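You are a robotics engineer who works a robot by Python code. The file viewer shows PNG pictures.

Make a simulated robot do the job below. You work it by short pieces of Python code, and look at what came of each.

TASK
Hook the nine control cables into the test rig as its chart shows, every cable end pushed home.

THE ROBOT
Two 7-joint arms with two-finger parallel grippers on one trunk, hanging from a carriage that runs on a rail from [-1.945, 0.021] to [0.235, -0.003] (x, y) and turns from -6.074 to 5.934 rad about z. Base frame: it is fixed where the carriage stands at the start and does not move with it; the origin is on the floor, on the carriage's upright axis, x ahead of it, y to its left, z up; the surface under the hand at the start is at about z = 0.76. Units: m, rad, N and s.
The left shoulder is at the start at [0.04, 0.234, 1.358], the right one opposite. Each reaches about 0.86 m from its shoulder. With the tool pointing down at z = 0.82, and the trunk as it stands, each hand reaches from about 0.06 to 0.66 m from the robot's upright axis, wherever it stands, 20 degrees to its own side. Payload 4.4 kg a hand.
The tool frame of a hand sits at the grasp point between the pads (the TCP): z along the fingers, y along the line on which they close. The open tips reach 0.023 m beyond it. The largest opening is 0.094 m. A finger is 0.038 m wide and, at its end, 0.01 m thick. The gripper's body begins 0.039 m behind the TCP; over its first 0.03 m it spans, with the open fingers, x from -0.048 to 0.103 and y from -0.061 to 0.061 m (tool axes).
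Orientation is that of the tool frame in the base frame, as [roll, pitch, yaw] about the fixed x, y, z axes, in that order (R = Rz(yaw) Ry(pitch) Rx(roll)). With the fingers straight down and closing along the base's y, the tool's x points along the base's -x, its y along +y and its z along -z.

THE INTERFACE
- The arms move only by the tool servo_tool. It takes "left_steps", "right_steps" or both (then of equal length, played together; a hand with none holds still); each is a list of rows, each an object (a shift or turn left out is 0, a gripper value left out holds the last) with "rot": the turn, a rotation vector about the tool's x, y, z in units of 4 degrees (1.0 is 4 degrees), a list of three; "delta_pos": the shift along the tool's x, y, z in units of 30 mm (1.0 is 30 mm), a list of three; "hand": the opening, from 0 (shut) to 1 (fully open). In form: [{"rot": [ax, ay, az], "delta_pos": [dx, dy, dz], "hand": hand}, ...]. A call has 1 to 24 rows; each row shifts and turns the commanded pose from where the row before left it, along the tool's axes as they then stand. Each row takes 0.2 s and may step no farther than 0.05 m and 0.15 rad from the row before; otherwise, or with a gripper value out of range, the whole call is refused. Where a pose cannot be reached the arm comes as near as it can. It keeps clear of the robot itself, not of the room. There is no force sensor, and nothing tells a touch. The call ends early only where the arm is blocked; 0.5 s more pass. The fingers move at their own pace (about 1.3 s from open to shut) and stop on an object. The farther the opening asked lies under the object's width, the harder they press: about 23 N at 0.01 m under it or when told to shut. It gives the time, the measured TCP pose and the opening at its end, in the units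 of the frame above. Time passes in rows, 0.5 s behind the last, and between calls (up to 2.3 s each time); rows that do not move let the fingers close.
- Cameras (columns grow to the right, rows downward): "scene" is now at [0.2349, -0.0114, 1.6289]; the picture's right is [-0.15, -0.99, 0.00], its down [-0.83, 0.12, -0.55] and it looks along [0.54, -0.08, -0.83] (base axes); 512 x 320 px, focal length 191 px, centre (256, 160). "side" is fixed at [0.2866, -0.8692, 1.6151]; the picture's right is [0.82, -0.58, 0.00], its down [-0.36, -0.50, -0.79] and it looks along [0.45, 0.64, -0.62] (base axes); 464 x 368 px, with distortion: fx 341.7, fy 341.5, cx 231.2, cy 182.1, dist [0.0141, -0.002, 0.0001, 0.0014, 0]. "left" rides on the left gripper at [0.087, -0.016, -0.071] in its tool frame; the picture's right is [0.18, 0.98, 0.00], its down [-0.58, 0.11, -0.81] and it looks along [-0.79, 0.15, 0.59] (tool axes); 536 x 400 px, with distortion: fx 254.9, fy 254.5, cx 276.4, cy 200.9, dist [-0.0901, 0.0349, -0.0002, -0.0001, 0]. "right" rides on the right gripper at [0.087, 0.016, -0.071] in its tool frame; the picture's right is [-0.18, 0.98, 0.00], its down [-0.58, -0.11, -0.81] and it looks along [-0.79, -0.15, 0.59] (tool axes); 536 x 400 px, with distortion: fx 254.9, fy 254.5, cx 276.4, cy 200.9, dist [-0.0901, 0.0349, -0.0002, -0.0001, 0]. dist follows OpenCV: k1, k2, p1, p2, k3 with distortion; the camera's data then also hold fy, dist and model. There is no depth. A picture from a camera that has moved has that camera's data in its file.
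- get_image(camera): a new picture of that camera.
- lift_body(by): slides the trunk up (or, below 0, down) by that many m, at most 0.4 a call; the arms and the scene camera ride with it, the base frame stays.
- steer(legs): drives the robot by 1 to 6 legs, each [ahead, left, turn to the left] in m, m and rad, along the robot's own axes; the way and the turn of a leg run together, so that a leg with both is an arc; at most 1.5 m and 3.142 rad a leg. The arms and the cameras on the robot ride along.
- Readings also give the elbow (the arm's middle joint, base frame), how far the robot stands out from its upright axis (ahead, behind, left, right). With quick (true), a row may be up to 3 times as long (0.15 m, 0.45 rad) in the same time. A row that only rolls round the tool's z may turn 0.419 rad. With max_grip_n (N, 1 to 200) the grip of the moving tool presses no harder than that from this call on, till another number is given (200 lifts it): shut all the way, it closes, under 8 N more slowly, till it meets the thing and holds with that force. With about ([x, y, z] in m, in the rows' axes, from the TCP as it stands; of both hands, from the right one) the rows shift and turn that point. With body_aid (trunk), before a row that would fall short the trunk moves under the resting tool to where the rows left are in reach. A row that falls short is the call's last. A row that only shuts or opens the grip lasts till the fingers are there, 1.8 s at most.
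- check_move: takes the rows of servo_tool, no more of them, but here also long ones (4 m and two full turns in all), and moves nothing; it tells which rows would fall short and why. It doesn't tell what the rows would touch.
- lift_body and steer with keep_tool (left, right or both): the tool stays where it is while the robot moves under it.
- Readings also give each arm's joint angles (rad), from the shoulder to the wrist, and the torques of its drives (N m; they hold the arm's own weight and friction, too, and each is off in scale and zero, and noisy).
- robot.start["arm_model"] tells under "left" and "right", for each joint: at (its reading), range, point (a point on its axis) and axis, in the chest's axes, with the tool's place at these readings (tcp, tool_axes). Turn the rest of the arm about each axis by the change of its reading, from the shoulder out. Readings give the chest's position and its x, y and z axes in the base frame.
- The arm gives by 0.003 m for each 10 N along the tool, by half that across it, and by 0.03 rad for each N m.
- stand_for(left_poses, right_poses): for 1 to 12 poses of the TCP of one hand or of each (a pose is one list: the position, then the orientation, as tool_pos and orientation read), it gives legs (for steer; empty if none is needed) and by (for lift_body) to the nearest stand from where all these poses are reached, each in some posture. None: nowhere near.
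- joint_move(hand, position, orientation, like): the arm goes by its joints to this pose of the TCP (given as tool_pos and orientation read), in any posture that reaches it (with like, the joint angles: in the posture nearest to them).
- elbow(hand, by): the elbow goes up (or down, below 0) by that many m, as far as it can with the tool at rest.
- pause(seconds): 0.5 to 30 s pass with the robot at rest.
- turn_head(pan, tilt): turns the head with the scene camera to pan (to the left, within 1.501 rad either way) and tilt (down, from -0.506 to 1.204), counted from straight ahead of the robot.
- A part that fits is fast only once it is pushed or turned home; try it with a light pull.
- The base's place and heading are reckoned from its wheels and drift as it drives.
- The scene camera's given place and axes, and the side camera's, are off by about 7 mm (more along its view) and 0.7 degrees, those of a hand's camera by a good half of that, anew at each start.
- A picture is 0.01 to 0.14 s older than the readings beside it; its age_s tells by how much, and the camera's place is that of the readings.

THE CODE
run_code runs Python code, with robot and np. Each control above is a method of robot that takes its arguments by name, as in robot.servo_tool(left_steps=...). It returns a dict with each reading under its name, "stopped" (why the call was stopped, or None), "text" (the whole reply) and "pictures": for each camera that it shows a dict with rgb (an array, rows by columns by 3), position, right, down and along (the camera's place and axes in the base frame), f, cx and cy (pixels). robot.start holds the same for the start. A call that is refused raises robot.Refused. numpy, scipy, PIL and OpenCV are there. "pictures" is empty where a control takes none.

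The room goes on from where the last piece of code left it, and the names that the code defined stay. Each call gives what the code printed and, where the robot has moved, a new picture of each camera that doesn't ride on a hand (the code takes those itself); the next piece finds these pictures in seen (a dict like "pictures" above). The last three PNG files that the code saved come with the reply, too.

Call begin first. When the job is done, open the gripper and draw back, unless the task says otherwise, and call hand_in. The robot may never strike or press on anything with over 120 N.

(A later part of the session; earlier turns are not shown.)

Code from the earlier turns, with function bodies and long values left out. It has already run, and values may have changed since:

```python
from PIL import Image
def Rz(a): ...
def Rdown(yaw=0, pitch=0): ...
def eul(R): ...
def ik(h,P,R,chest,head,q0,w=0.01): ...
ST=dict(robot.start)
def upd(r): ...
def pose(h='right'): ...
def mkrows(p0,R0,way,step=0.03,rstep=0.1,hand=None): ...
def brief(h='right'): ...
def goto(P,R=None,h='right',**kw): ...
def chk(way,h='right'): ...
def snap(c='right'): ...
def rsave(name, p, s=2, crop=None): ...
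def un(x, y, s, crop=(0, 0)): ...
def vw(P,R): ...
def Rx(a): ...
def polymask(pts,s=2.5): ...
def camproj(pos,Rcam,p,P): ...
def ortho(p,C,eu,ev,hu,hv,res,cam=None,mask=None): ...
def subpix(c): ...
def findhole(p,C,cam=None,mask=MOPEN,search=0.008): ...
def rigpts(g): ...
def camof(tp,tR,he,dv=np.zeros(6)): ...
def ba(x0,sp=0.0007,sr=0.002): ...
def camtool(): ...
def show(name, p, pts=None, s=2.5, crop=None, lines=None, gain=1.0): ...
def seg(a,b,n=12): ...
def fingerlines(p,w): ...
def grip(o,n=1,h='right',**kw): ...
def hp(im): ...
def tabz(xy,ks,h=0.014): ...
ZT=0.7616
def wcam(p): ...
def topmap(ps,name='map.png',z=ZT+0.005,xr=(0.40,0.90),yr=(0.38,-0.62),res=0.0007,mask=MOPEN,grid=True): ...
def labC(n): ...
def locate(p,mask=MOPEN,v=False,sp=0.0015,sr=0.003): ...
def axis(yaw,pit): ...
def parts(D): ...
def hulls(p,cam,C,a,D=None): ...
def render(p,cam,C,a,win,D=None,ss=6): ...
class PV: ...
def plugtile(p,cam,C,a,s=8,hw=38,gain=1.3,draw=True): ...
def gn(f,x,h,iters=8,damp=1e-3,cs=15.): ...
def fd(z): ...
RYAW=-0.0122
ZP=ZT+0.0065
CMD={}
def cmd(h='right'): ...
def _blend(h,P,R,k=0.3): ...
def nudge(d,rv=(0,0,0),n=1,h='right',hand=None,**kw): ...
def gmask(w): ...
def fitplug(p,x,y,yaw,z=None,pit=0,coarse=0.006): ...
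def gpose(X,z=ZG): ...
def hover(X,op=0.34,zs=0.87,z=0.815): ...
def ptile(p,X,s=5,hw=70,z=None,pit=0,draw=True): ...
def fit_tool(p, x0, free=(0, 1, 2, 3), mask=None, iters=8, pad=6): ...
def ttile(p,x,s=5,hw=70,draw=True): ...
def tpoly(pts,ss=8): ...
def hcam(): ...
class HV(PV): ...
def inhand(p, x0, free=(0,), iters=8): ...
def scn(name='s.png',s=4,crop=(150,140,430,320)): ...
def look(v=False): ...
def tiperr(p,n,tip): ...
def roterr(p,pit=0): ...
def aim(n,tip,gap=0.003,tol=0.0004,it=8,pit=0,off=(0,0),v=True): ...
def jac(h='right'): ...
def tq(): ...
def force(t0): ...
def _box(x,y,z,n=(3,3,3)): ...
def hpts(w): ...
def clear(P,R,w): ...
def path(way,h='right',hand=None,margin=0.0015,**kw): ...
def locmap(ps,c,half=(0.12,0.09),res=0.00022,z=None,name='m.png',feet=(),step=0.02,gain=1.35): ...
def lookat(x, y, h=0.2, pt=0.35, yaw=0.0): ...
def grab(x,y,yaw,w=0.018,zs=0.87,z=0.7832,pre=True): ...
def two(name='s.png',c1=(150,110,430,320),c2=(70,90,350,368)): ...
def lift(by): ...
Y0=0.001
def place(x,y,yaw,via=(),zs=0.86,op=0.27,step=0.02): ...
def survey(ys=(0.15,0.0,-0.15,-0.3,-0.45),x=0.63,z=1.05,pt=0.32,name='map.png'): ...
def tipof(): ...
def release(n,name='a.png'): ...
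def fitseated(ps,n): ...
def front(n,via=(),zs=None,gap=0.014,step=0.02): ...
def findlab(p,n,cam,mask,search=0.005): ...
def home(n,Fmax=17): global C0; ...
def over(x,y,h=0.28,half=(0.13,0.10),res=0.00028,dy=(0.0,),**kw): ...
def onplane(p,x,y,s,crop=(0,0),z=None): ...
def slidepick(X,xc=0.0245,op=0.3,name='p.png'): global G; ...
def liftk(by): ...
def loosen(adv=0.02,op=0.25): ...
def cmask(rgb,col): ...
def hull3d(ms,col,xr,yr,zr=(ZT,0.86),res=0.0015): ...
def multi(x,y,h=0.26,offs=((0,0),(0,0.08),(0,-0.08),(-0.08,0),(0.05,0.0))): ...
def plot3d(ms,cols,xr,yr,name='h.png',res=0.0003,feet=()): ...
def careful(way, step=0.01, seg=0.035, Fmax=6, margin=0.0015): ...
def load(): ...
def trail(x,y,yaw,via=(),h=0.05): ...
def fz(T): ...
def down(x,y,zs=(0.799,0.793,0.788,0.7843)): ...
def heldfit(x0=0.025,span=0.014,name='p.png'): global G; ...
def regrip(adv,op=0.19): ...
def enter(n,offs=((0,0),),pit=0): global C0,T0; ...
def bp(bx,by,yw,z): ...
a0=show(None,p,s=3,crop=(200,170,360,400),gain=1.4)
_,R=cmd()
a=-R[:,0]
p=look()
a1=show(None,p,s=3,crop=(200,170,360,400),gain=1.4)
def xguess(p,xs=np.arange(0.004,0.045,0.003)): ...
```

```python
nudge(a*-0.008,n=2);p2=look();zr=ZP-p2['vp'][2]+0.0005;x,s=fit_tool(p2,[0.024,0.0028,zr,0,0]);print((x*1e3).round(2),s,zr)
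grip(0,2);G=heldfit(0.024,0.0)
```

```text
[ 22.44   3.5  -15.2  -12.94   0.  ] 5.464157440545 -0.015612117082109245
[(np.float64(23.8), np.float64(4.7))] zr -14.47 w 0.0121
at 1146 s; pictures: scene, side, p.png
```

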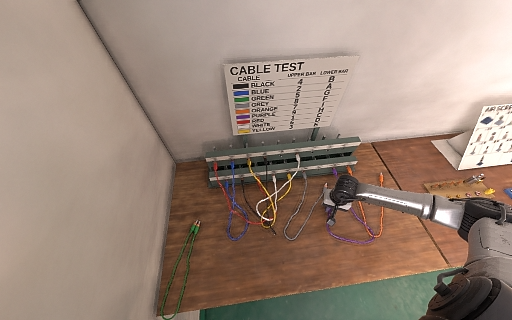

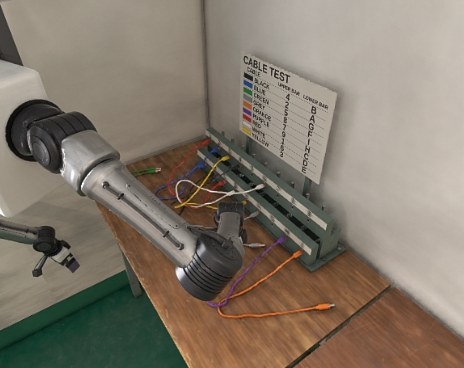

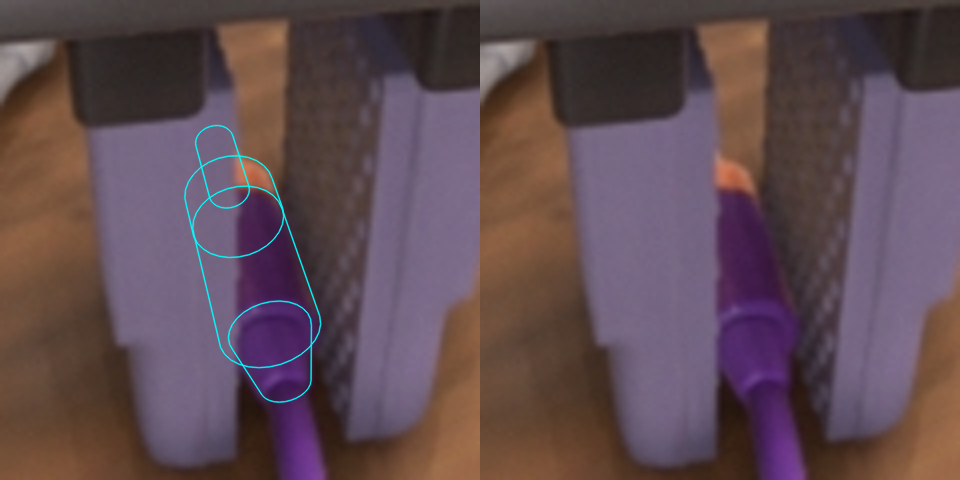

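```python
G['z']=-0.0153;xi,si,_=inhand(G['p'],[0.023,Y0,G['z'],0,0]);G['x']=xi[0];print(xi[0],si)
P,_=cmd();path([((P[0],P[1],0.81),None),((0.74,-0.32,0.88),Rdown(-0.2)),((0.81,-0.385,0.92),Rdown(RYAW))],step=0.015,margin=-0.002);print(brief())
ok=front('9',zs=0.91)
if ok and enter('9') and home('9'): release('9')
two('s.png',(220,110,450,320),(100,130,350,368))
```

```text
0.024843691800830184 4.467457205488078
t=1149.8 right p=[ 0.8097 -0.385   0.9201] e=[ 3.14  -0.001  3.128] w=0.0121 q=[-0.01  1.41 -0.32  1.67 -1.77  1.26 -2.56] el=[ 0.534 -0.524  1.186] out=[0.429, 0.172, 0.411, 0.67] cz=1.2562 stop=None
loc LG G LH LI L7 7 8 rms 0.05 dv [-1.4 -1.2 -0.6  0.   0.4 -2.1] sd [0.14 0.11 0.14]
in hand x 24.85 was 24.84 pitch fit -0.005 w 0.0121
aimed True [-2.3   0.29  0.02] 6 [0.13 0.09 0.12]
    1.5 [ 1.19  0.44 -0.61] [-0.  -0.4 -0.3]
    4.0 [ 3.43  0.22 -0.29] [1.1 1.6 0.7]
    6.5 [ 4.09  0.21 -0.33] [1.7 0.4 0.7]
    9.0 [ 5.72  0.25 -0.23] [ 5.   0.7 -0. ]
push 12:9.6/6N 15:10.6/11N 16:13.8/9N 18:14.7/9N 20:15.2/12N 21:15.3/15N 23:15.4/20N end [15.43  0.01 -0.69]
relaxed [15.46  0.   -0.68] [2.9 2.5 2. ]
seated 9 [-0.19  0.    0.  ] [-0.027 -0.033] 12.3 [6, 4, 5]
at 1164 s; pictures: scene, side, g.png, a.png, s.png
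```

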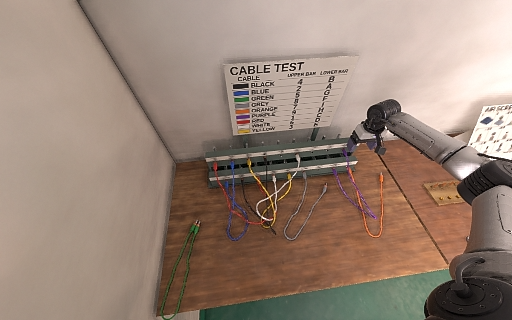

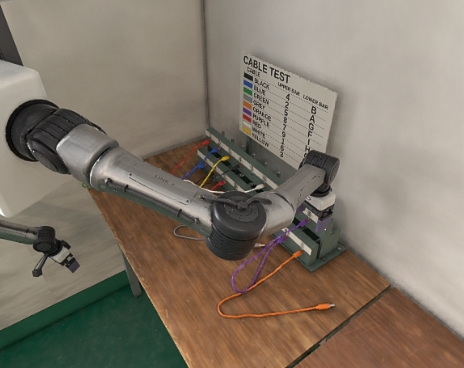

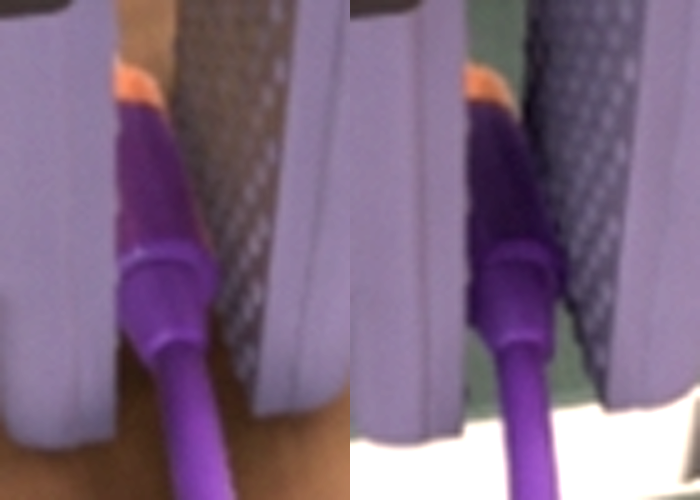

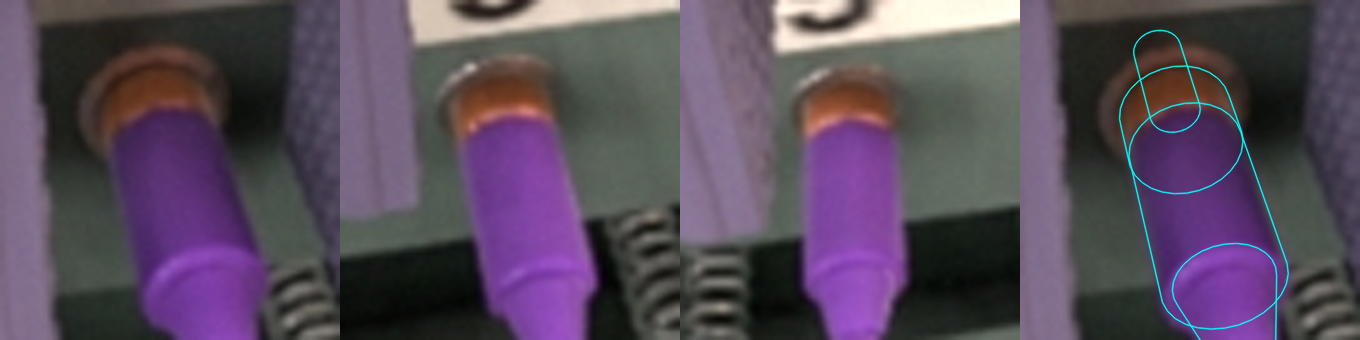

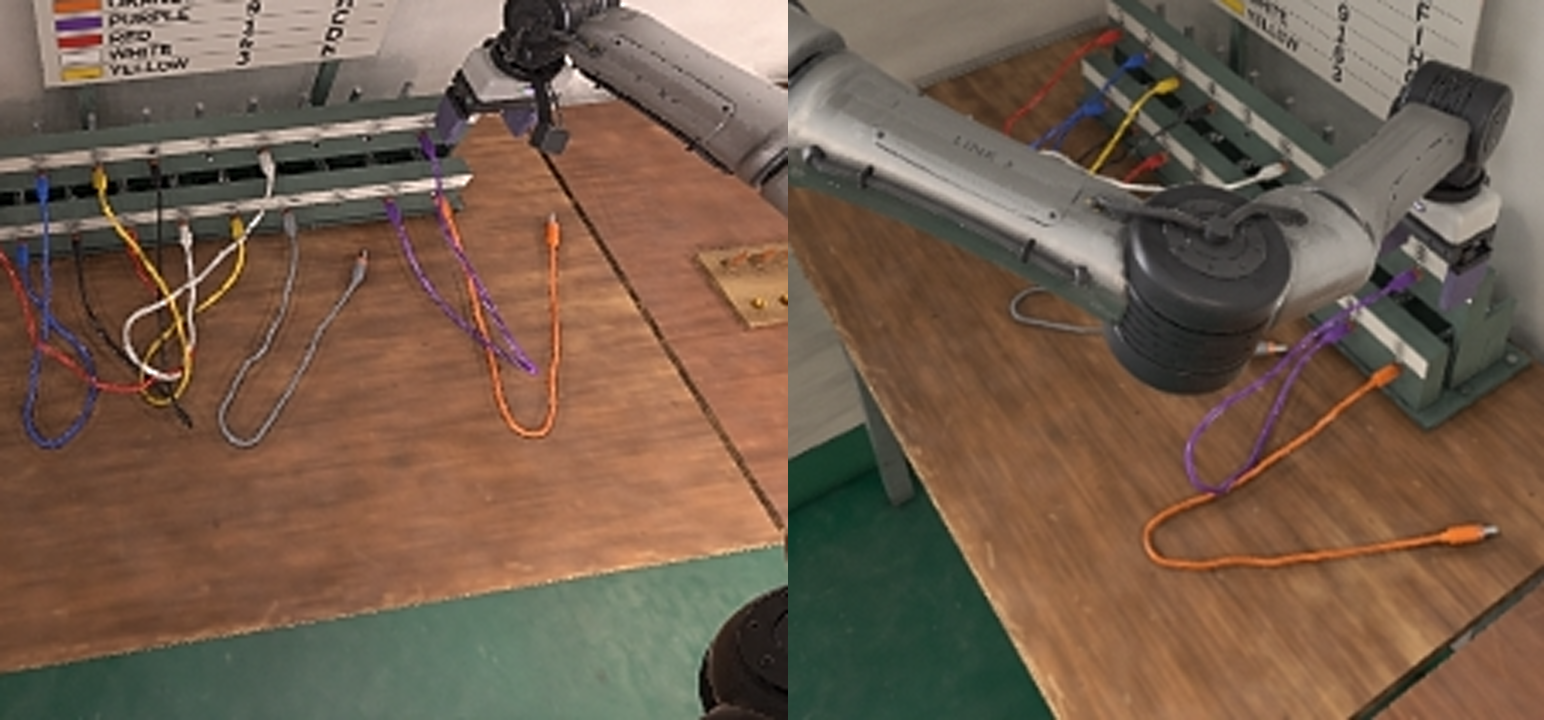

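```python
P,_=cmd();path([((P[0]-0.05,P[1],1.01),None),((0.74,-0.33,1.06),Rdown(0))],step=0.03);print(brief())
r=upd(robot.joint_move(hand='right',position=[0.74,-0.25,1.06],orientation=[np.pi,0,np.pi],like=[1.15,1.6,-1.45,2.2,-1.75,1.3,-2.1]));CMD.clear();print(brief())
way=[((0.72,0.0,1.06),None),((0.68,0.22,1.02),Rdown(0,0.2))];t=chk(way)['text'];print(t[:300])
if 'every row' in t:
    path(way,step=0.04)
    m=over(0.68,0.27,h=0.24,half=(0.10,0.09),res=0.0002);print(brief());show('r.png',m,s=2)
```

```text
t=1165.8 right p=[ 0.7382 -0.3312  1.0613] e=[-3.137  0.005 -3.14 ] w=0.0755 q=[ 0.04  1.95 -0.45  2.11 -1.43  1.04 -2.33] el=[ 0.523 -0.513  1.384] out=[0.389, 0.173, 0.412, 0.664] cz=1.2554 stop=None
t=1169.2 right p=[ 0.7403 -0.2505  1.0596] e=[-3.139 -0.003  3.137] w=0.0755 q=[ 0.98  1.5  -1.06  2.16 -1.65  1.52 -2.07] el=[ 0.557 -0.52   1.239] out=[0.425, 0.171, 0.41, 0.678] cz=1.2569 stop=None
every row is in reach
t=1173.5 right p=[0.6576 0.2458 0.8986] e=[ 3.139 -0.298 -3.136] w=0.0934 q=[ 1.08  0.11 -1.41  1.27 -1.76  1.52 -1.62] el=[ 0.67  -0.076  1.084] out=[0.597, 0.172, 0.411, 0.318] cz=1.2578 stop=None
at 1174 s; pictures: scene, side, m.png, r.png
```

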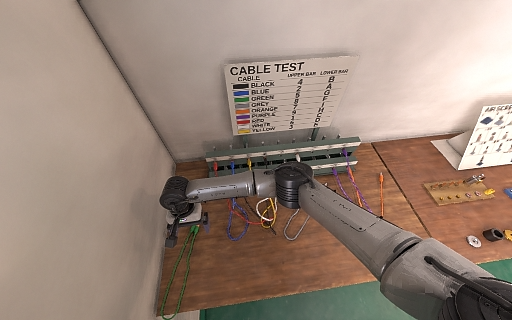

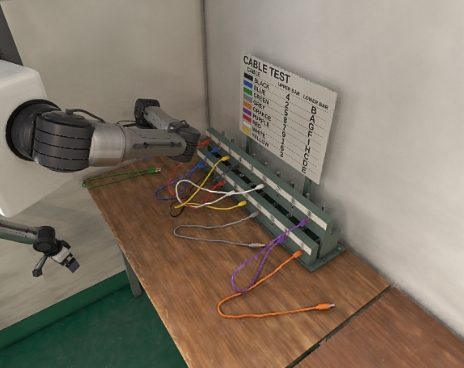

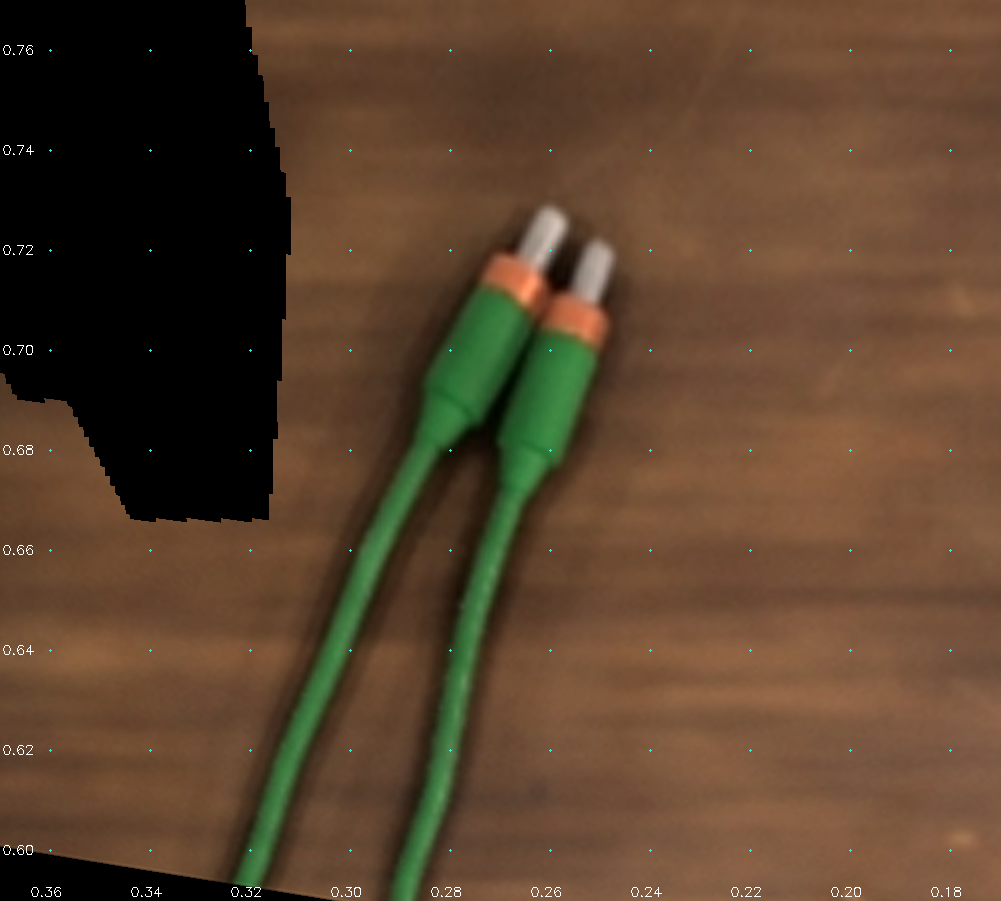

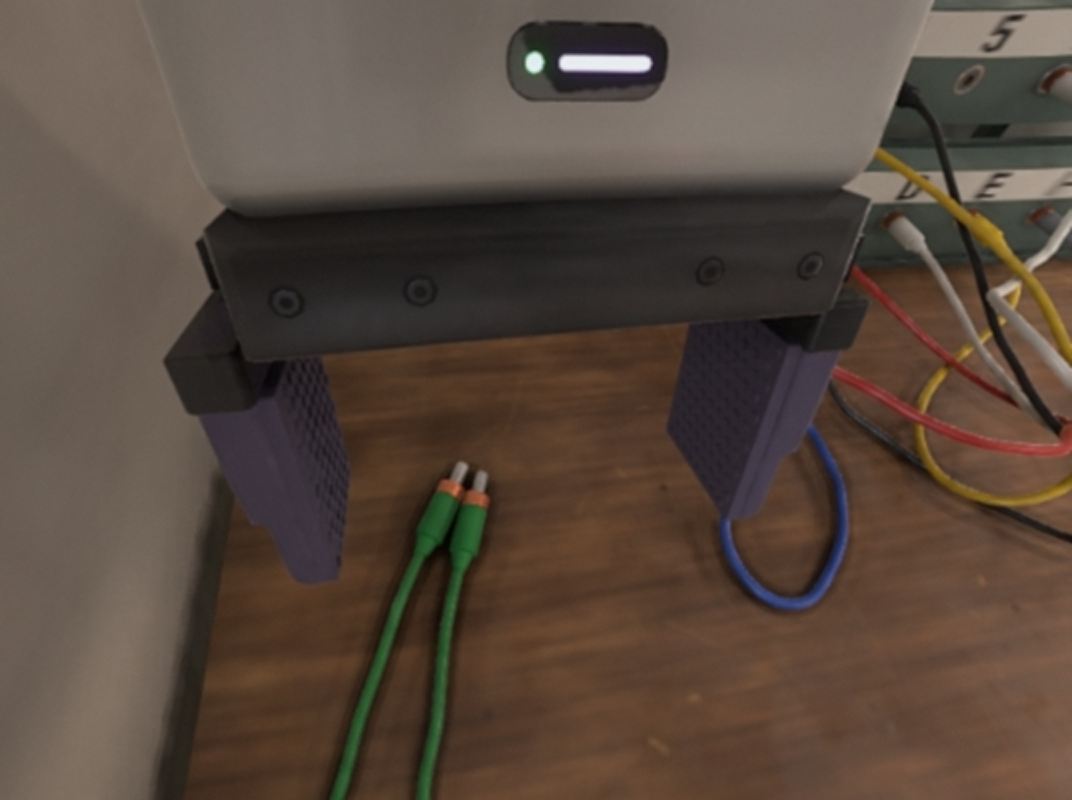

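```python
path([((0.64,0.27,0.88),Rdown(-0.17))],hand=0.14,step=0.02)
path([((0.63,0.2785,0.815),None)],step=0.015);p=look(True);print(brief())
locmap([p],(0.65,0.28),(0.06,0.05),res=0.00015,z=ZT+0.003,feet=[(0.63,0.2785,-0.17,0.013)],step=0.01)
```

```text
no features
t=1176.8 right p=[0.6282 0.2804 0.8174] e=[-3.141  0.     2.976] w=0.0138 q=[ 1.   -0.03 -1.57  1.18 -2.11  1.38 -1.31] el=[ 0.63  -0.038  1.056] out=[0.527, 0.172, 0.411, 0.293] cz=1.2577 stop=None
at 1177 s; pictures: scene, side, m.png
```

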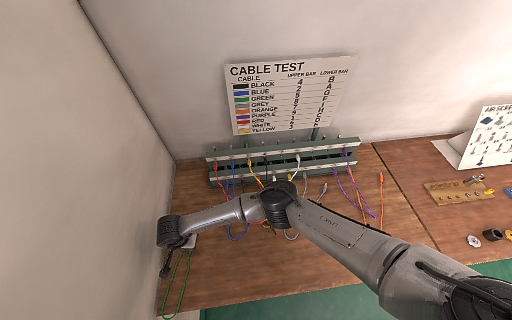

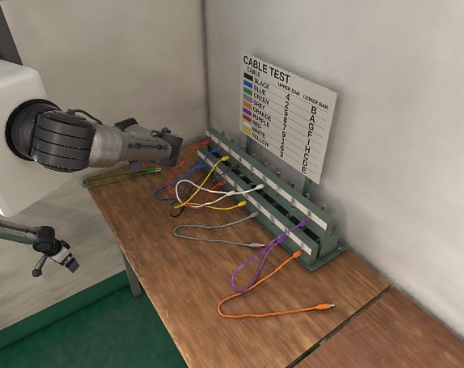

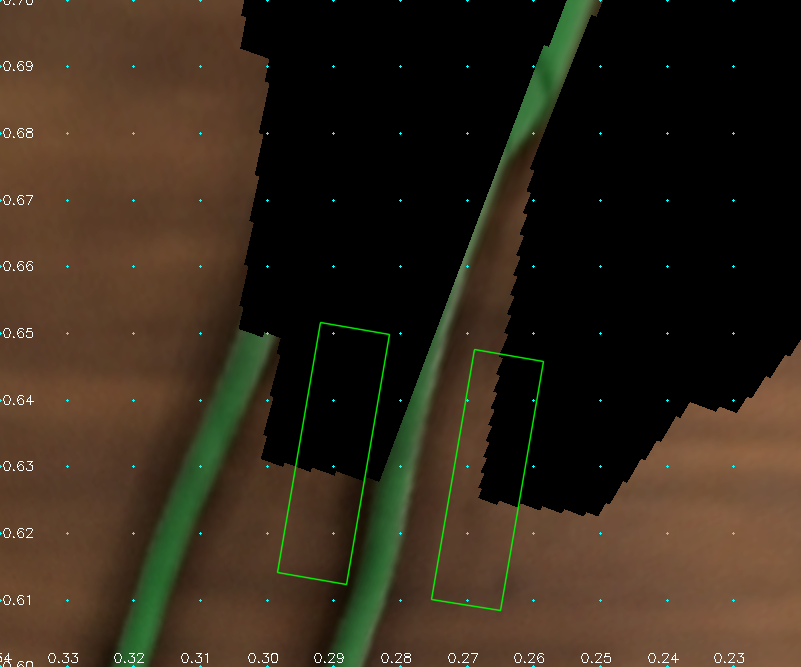

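```python
down(0.631,0.2785,zs=(0.799,0.792,0.787,0.7833));print(grip(0,2),pose()[0])
if not 0.002<ST['right_grip_width']<0.0065: raise Exception('no cable')
trail(0.64,0.222,-0.40,h=0.04)
pa=loosen(0.02,0.25);two('s.png',(130,150,300,320),(60,130,230,260));print(brief())
```

```text
0.004 [0.6311 0.279  0.7822]
t=1190.3 right p=[0.6581 0.2143 0.7852] e=[3.14  0.003 2.743] w=0.0233 q=[ 0.95  0.14 -1.56  1.29 -2.16  1.34 -1.12] el=[ 0.646 -0.099  1.039] out=[0.533, 0.171, 0.411, 0.324] cz=1.2579 stop=None
at 1190 s; pictures: scene, side, b.png, s.png
```

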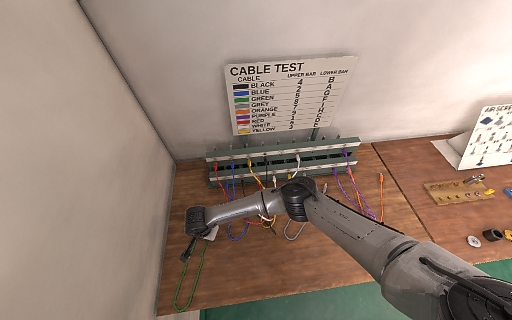

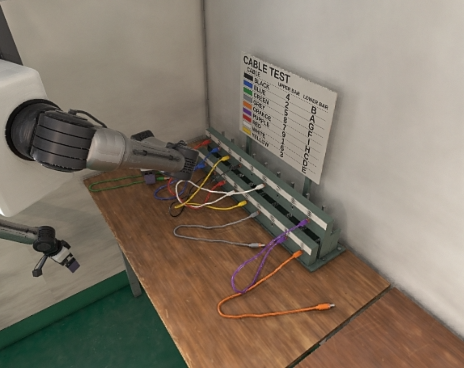

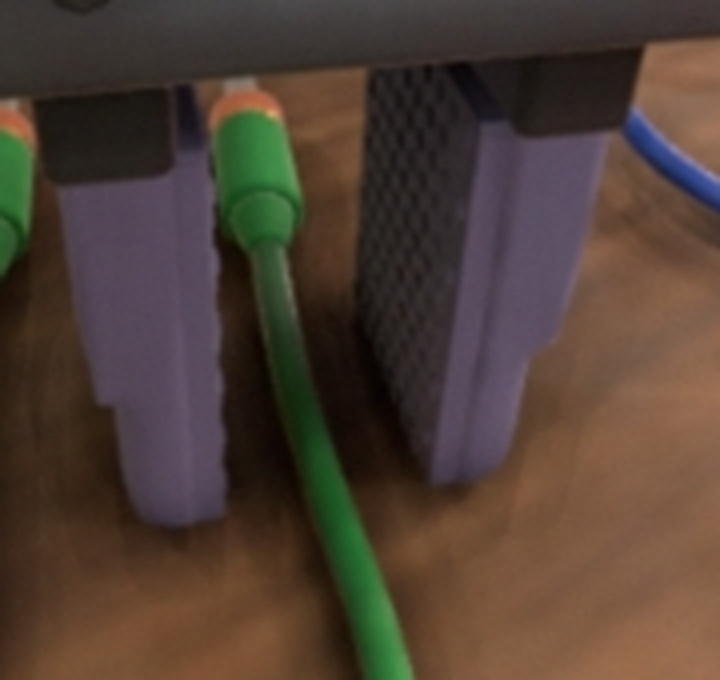

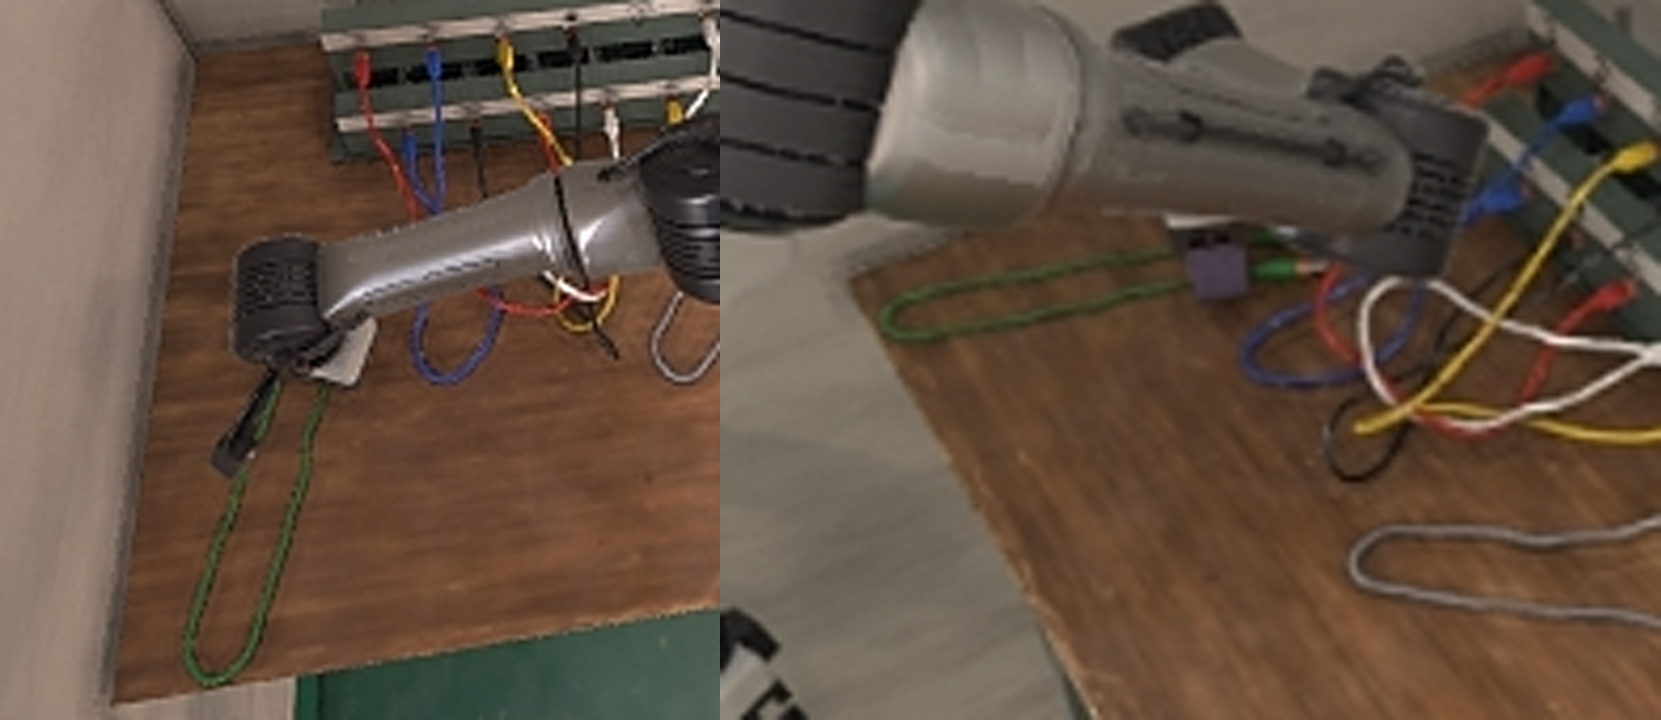

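```python
rl=onplane(pa,267,243,4,(190,150));print(rl)
X,s=fitplug(pa,*(rl+axis(-0.45,0)*0.037)[:2],-0.45,coarse=0.003);print(X,s)
G=slidepick(X,op=0.28)
```

```text
[0.6833 0.2038 0.7681]
[ 0.7154  0.1884 -0.4456] 5.8976230766386255
slide [ 0.7159  0.1857 -0.4801] 4.2
open fit [ 24.07  -0.62 -14.25 -36.48   0.  ] 4.0 zr -16.0 w 0.0118 held x 25.16 2.9
at 1193 s; pictures: scene, side, p.png
```

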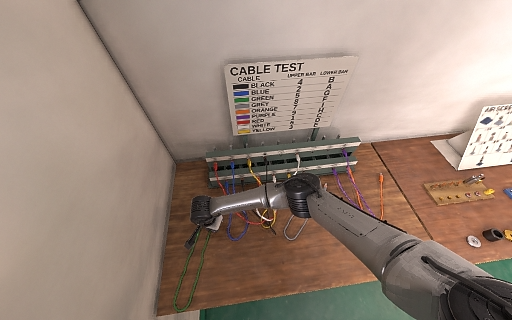

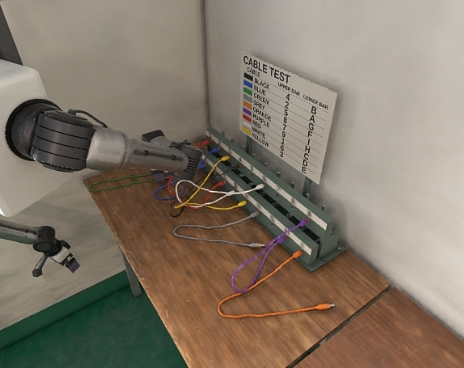

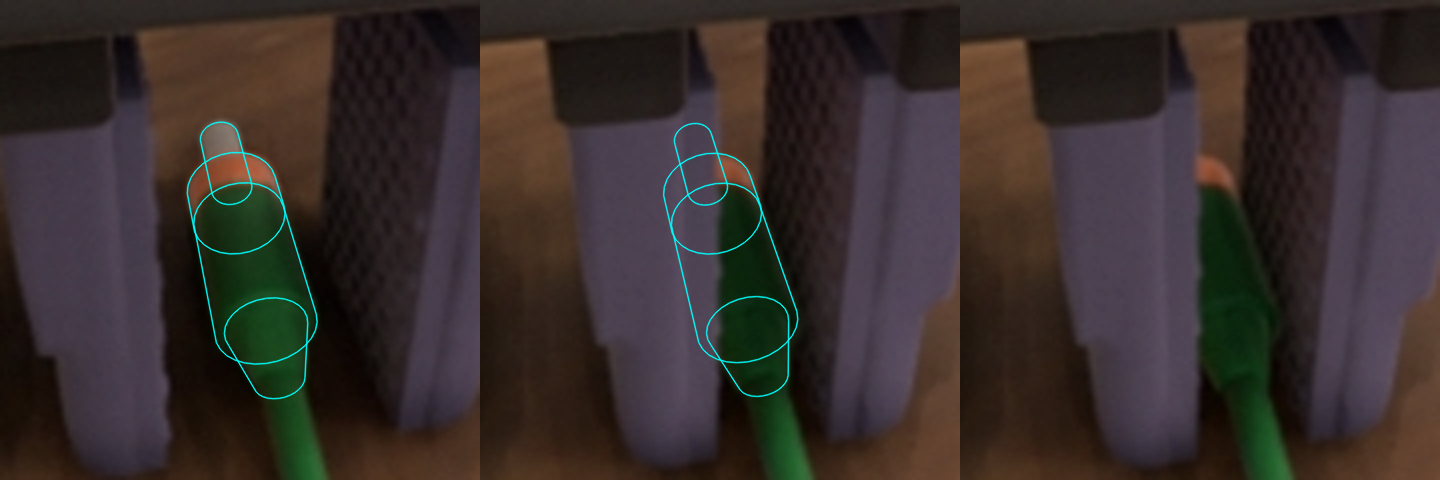

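```python
P,_=cmd()
way=[((P[0],P[1]+0.005,0.81),None),((0.70,0.23,0.92),Rdown(-0.2)),((0.68,0.24,1.07),Rdown(0))];t=chk(way)['text'];print(t[:300])
if 'every row' in t:
    path(way,step=0.014,margin=-0.002);lift(0.14);two('s.png',(130,110,330,320),(30,30,280,300))
    lift(0.17);two('s2.png',(130,110,330,320),(30,0,280,300))
```

```text
every row is in reach
t=1200.4 right p=[0.6807 0.2386 1.2098] e=[3.14  0.    3.137] w=0.0118 q=[ 1.36  0.17 -1.36  1.55 -1.79  1.74 -1.38] el=[ 0.706 -0.082  1.324] out=[0.56, 0.172, 0.41, 0.334] cz=1.3977 stop=None
t=1203.5 right p=[0.6798 0.2382 1.3804] e=[3.14  0.    3.137] w=0.0118 q=[ 1.36  0.17 -1.36  1.55 -1.79  1.74 -1.38] el=[ 0.707 -0.083  1.496] out=[0.56, 0.171, 0.411, 0.334] cz=1.5666 stop=None
at 1204 s; pictures: scene, side, s.png, s2.png
```

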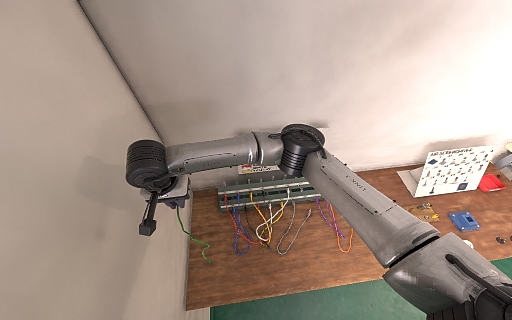

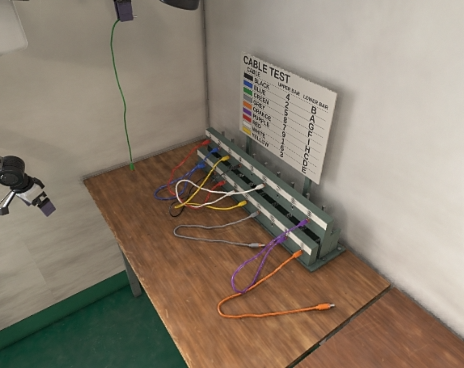

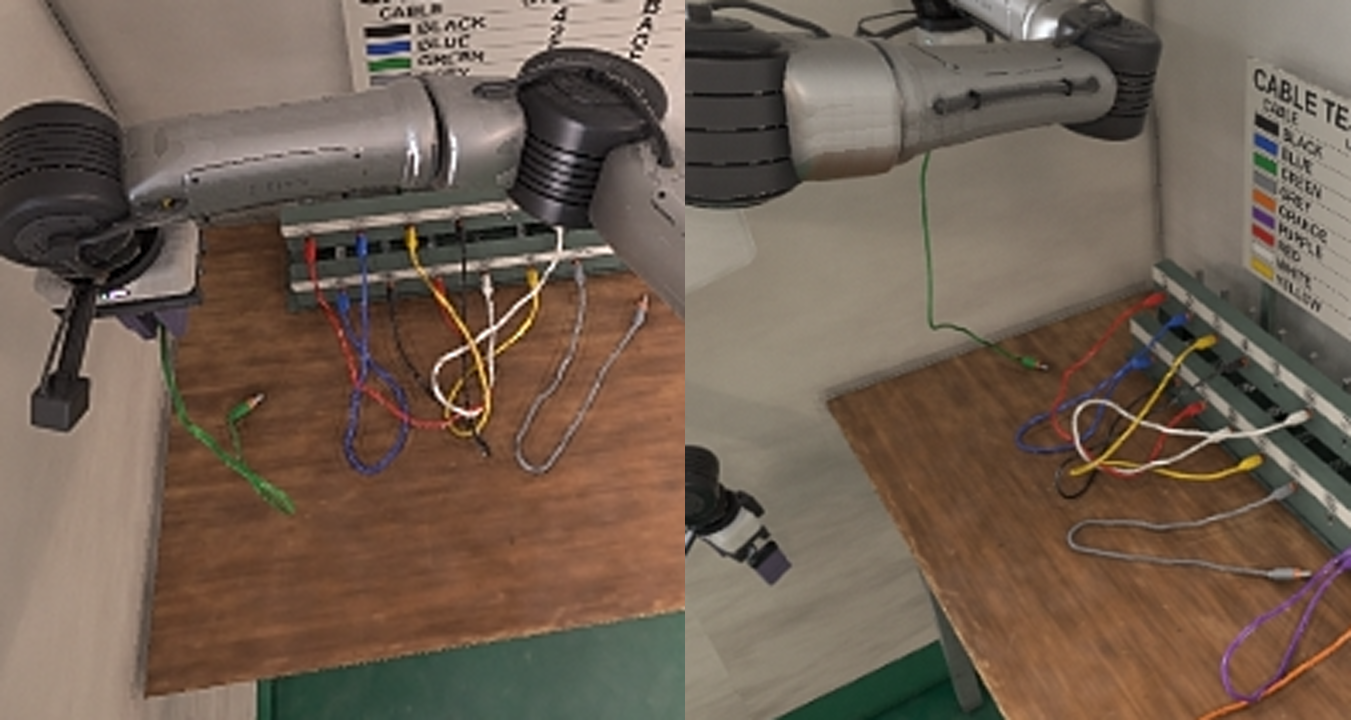

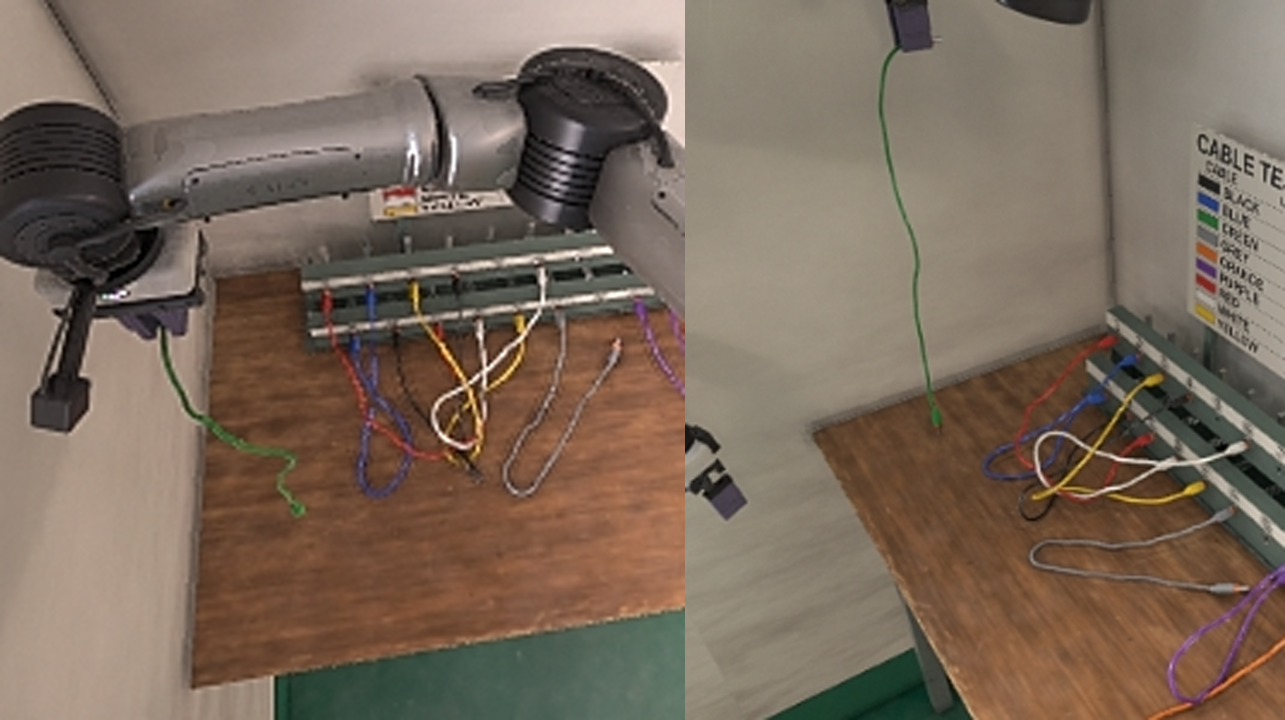

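```python
liftk(0.055)
way=[((0.615,0.22,1.372),None),((0.61,0.20,1.34),None),((0.605,0.12,1.30),None),((0.605,0.0,1.26),None),((0.615,-0.12,1.22),None),((0.63,-0.22,1.16),None)]
t=chk(way)['text'];print(t[:300])
if 'every row' in t:
    path(way[:1],step=0.007);upd(robot.pause(seconds=4));path(way[1:4],step=0.009);two('s.png',(170,150,370,320),(30,30,280,330));print(brief())
```

```text
t=1208.9 right p=[0.68   0.238  1.3804] e=[3.14  0.    3.134] w=0.0118 q=[ 1.28  0.17 -1.41  1.53 -1.86  1.66 -1.4 ] el=[ 0.703 -0.086  1.52 ] out=[0.56, 0.172, 0.41, 0.334] cz=1.6228 stop=None
every row is in reach
t=1223.1 right p=[ 0.6079 -0.0008  1.26  ] e=[ 3.138 -0.001  3.136] w=0.0118 q=[ 1.02  0.76 -1.6   2.2  -2.14  1.48 -1.25] el=[ 0.679 -0.314  1.465] out=[0.399, 0.172, 0.411, 0.535] cz=1.6229 stop=None
at 1223 s; pictures: scene, side, s.png
```

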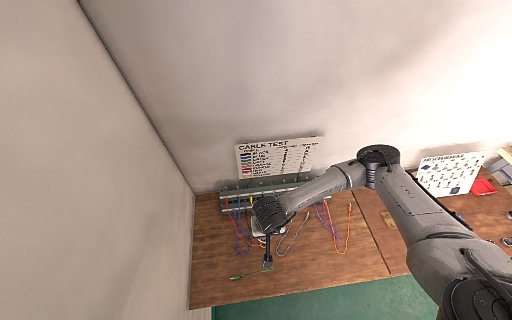

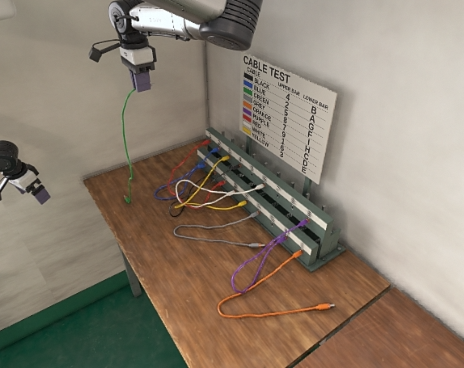

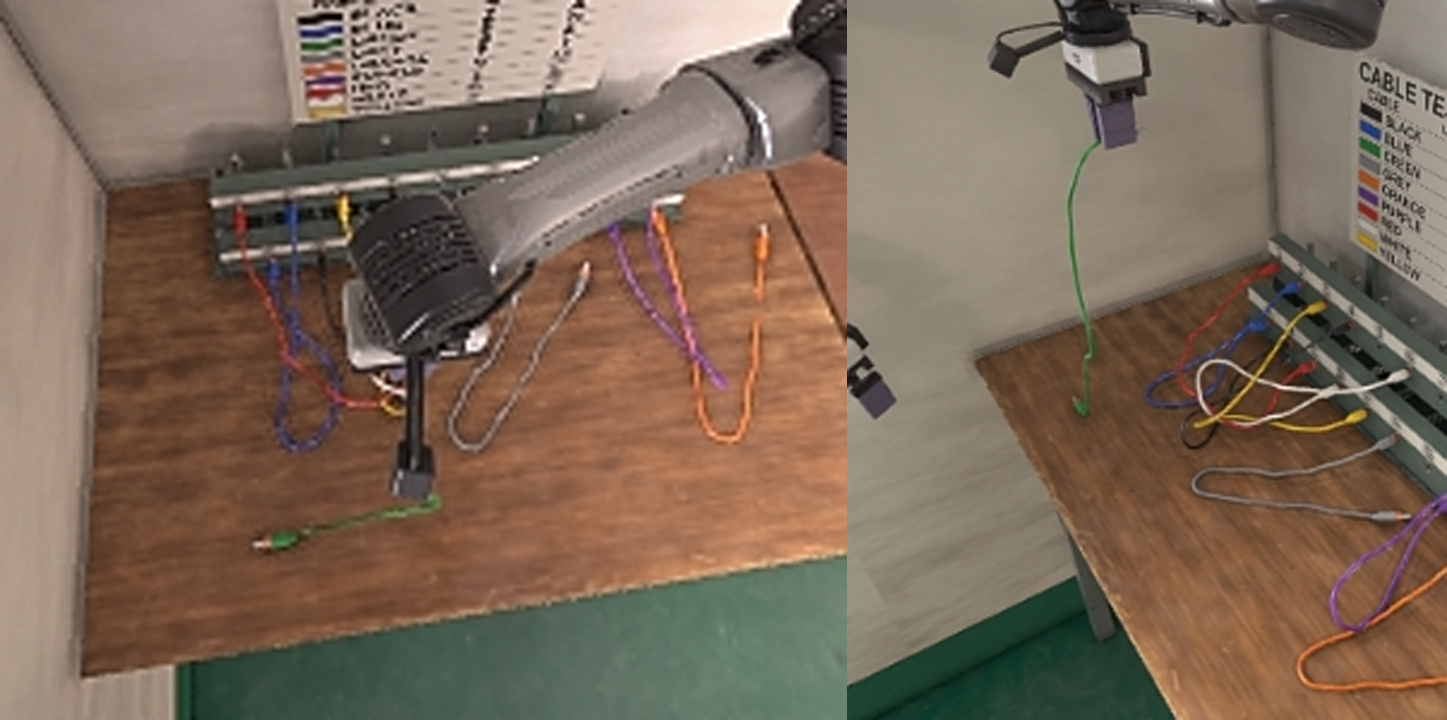

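```python
way=[((0.62,-0.14,1.235),None),((0.63,-0.26,1.155),None),((0.68,-0.33,1.06),None)]
t=chk(way)['text'];print(t[:300])
if 'every row' in t:
    path(way,step=0.01);two('s.png',(190,150,410,320),(60,100,330,360));print(brief())
    liftk(1.258-ST['chest position'][2])
    path([((0.76,-0.32,0.95),None),((0.80,-0.295,0.87),None)],step=0.01);two('s2.png',(170,120,410,320),(60,100,330,360));print(brief())
```

```text
every row is in reach
t=1232.5 right p=[ 0.6838 -0.3323  1.0601] e=[3.14  0.    3.135] w=0.0118 q=[ 0.71  1.22 -1.78  1.61 -2.1   0.6  -2.02] el=[ 0.584 -0.474  1.502] out=[0.345, 0.171, 0.41, 0.644] cz=1.6234 stop=None
t=1238.5 right p=[ 0.6843 -0.3314  1.0614] e=[3.14  0.    3.135] w=0.0118 q=[ 1.18  1.81 -1.37  2.28 -1.62  1.38 -2.24] el=[ 0.46  -0.565  1.285] out=[0.338, 0.171, 0.41, 0.675] cz=1.2596 stop=None
t=1243.6 right p=[ 0.7981 -0.2966  0.8683] e=[3.138 0.    3.135] w=0.0118 q=[ 0.96  1.34 -1.51  1.72 -1.81  1.07 -2.28] el=[ 0.592 -0.491  1.195] out=[0.459, 0.17, 0.41, 0.657] cz=1.2595 stop=None
at 1244 s; pictures: scene, side, s.png, s2.png
```

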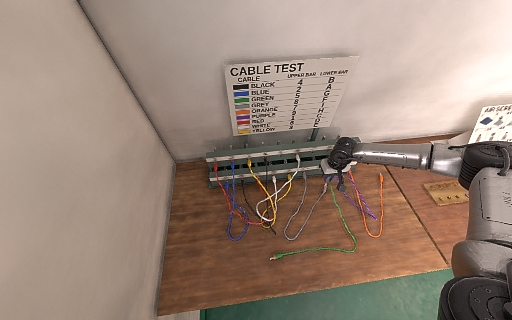

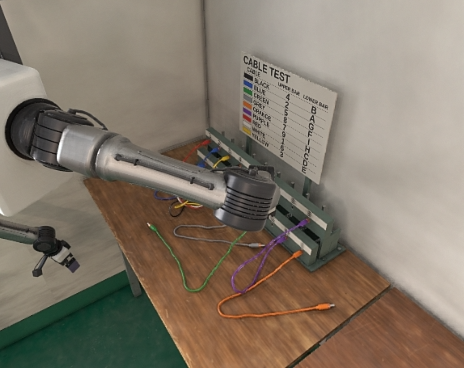

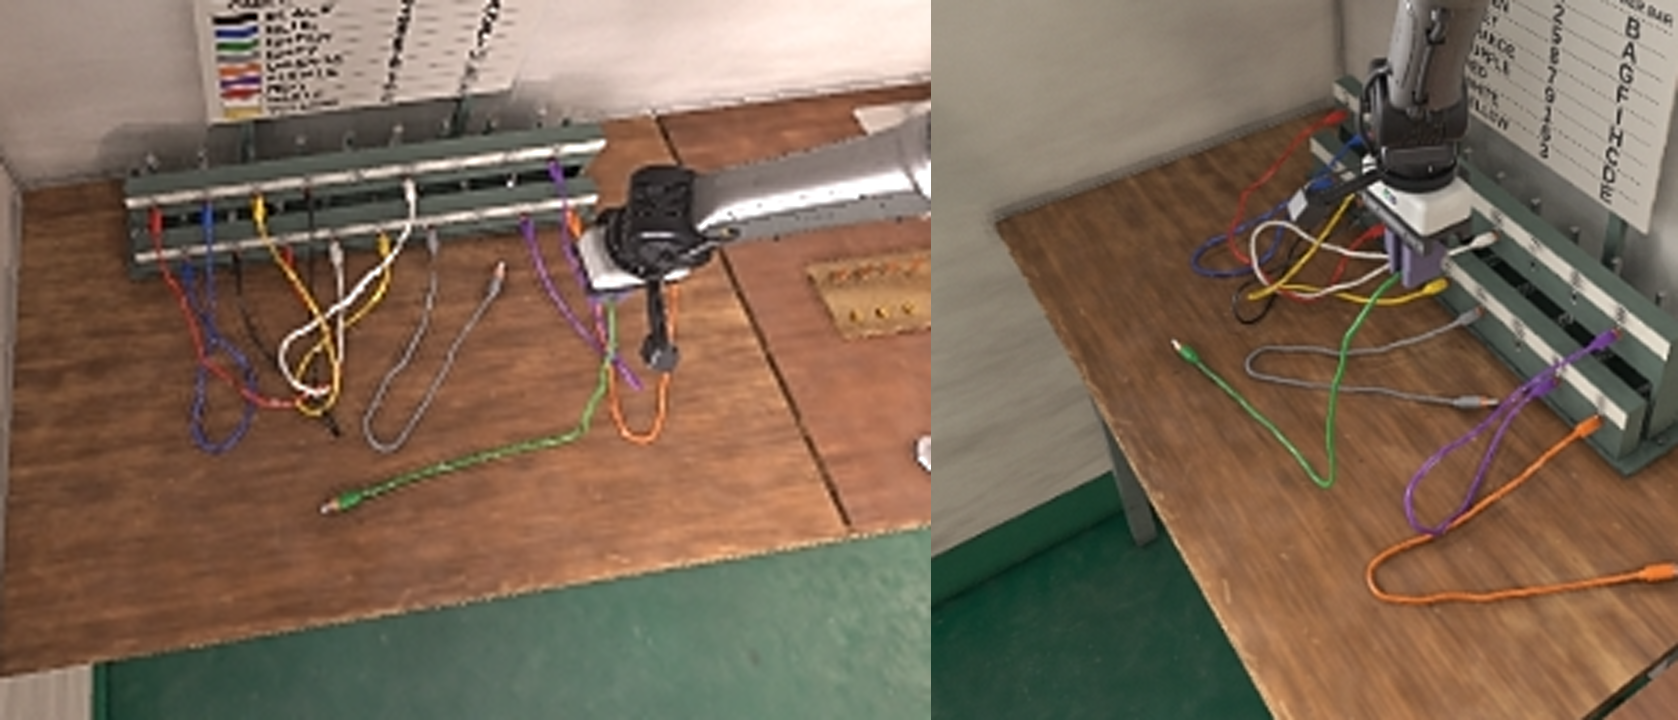

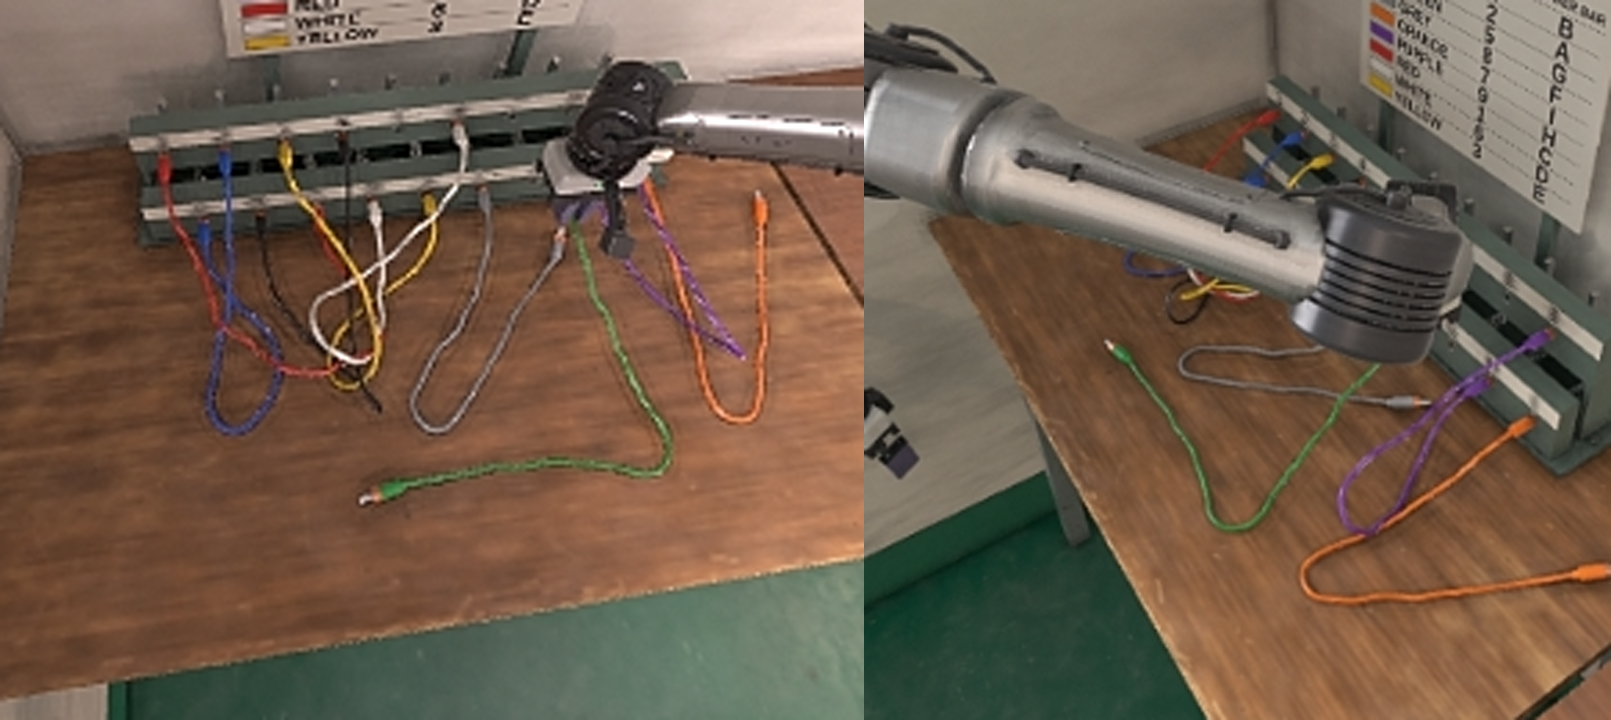

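```python
ok=front('G',zs=0.85,step=0.01)
if ok and enter('G') and home('G'): release('G')
two('s.png',(170,120,410,320),(60,100,330,360))
```

```text
loc LI rms 0.0 dv [ 0.2  0.5 -0.8  0.4  0.2  0.2] sd [1.02 1.13 0.62]
in hand x 25.36 was 25.16 pitch fit -0.005 w 0.0118
aimed True [-2.65  0.46 -0.11] 1 [0.98 1.17 0.64]
    1.5 [ 2.25 -0.82 -1.93] [-0.6  0.6  0.3]
    4.0 [ 2.39 -0.69 -2.41] [ 5.4  0.5 -2. ]
    6.5 [ 2.56 -0.4  -2.22] [10.  -0.5 -4.5]
at 1251 s; pictures: scene, side, g.png, s.png
```

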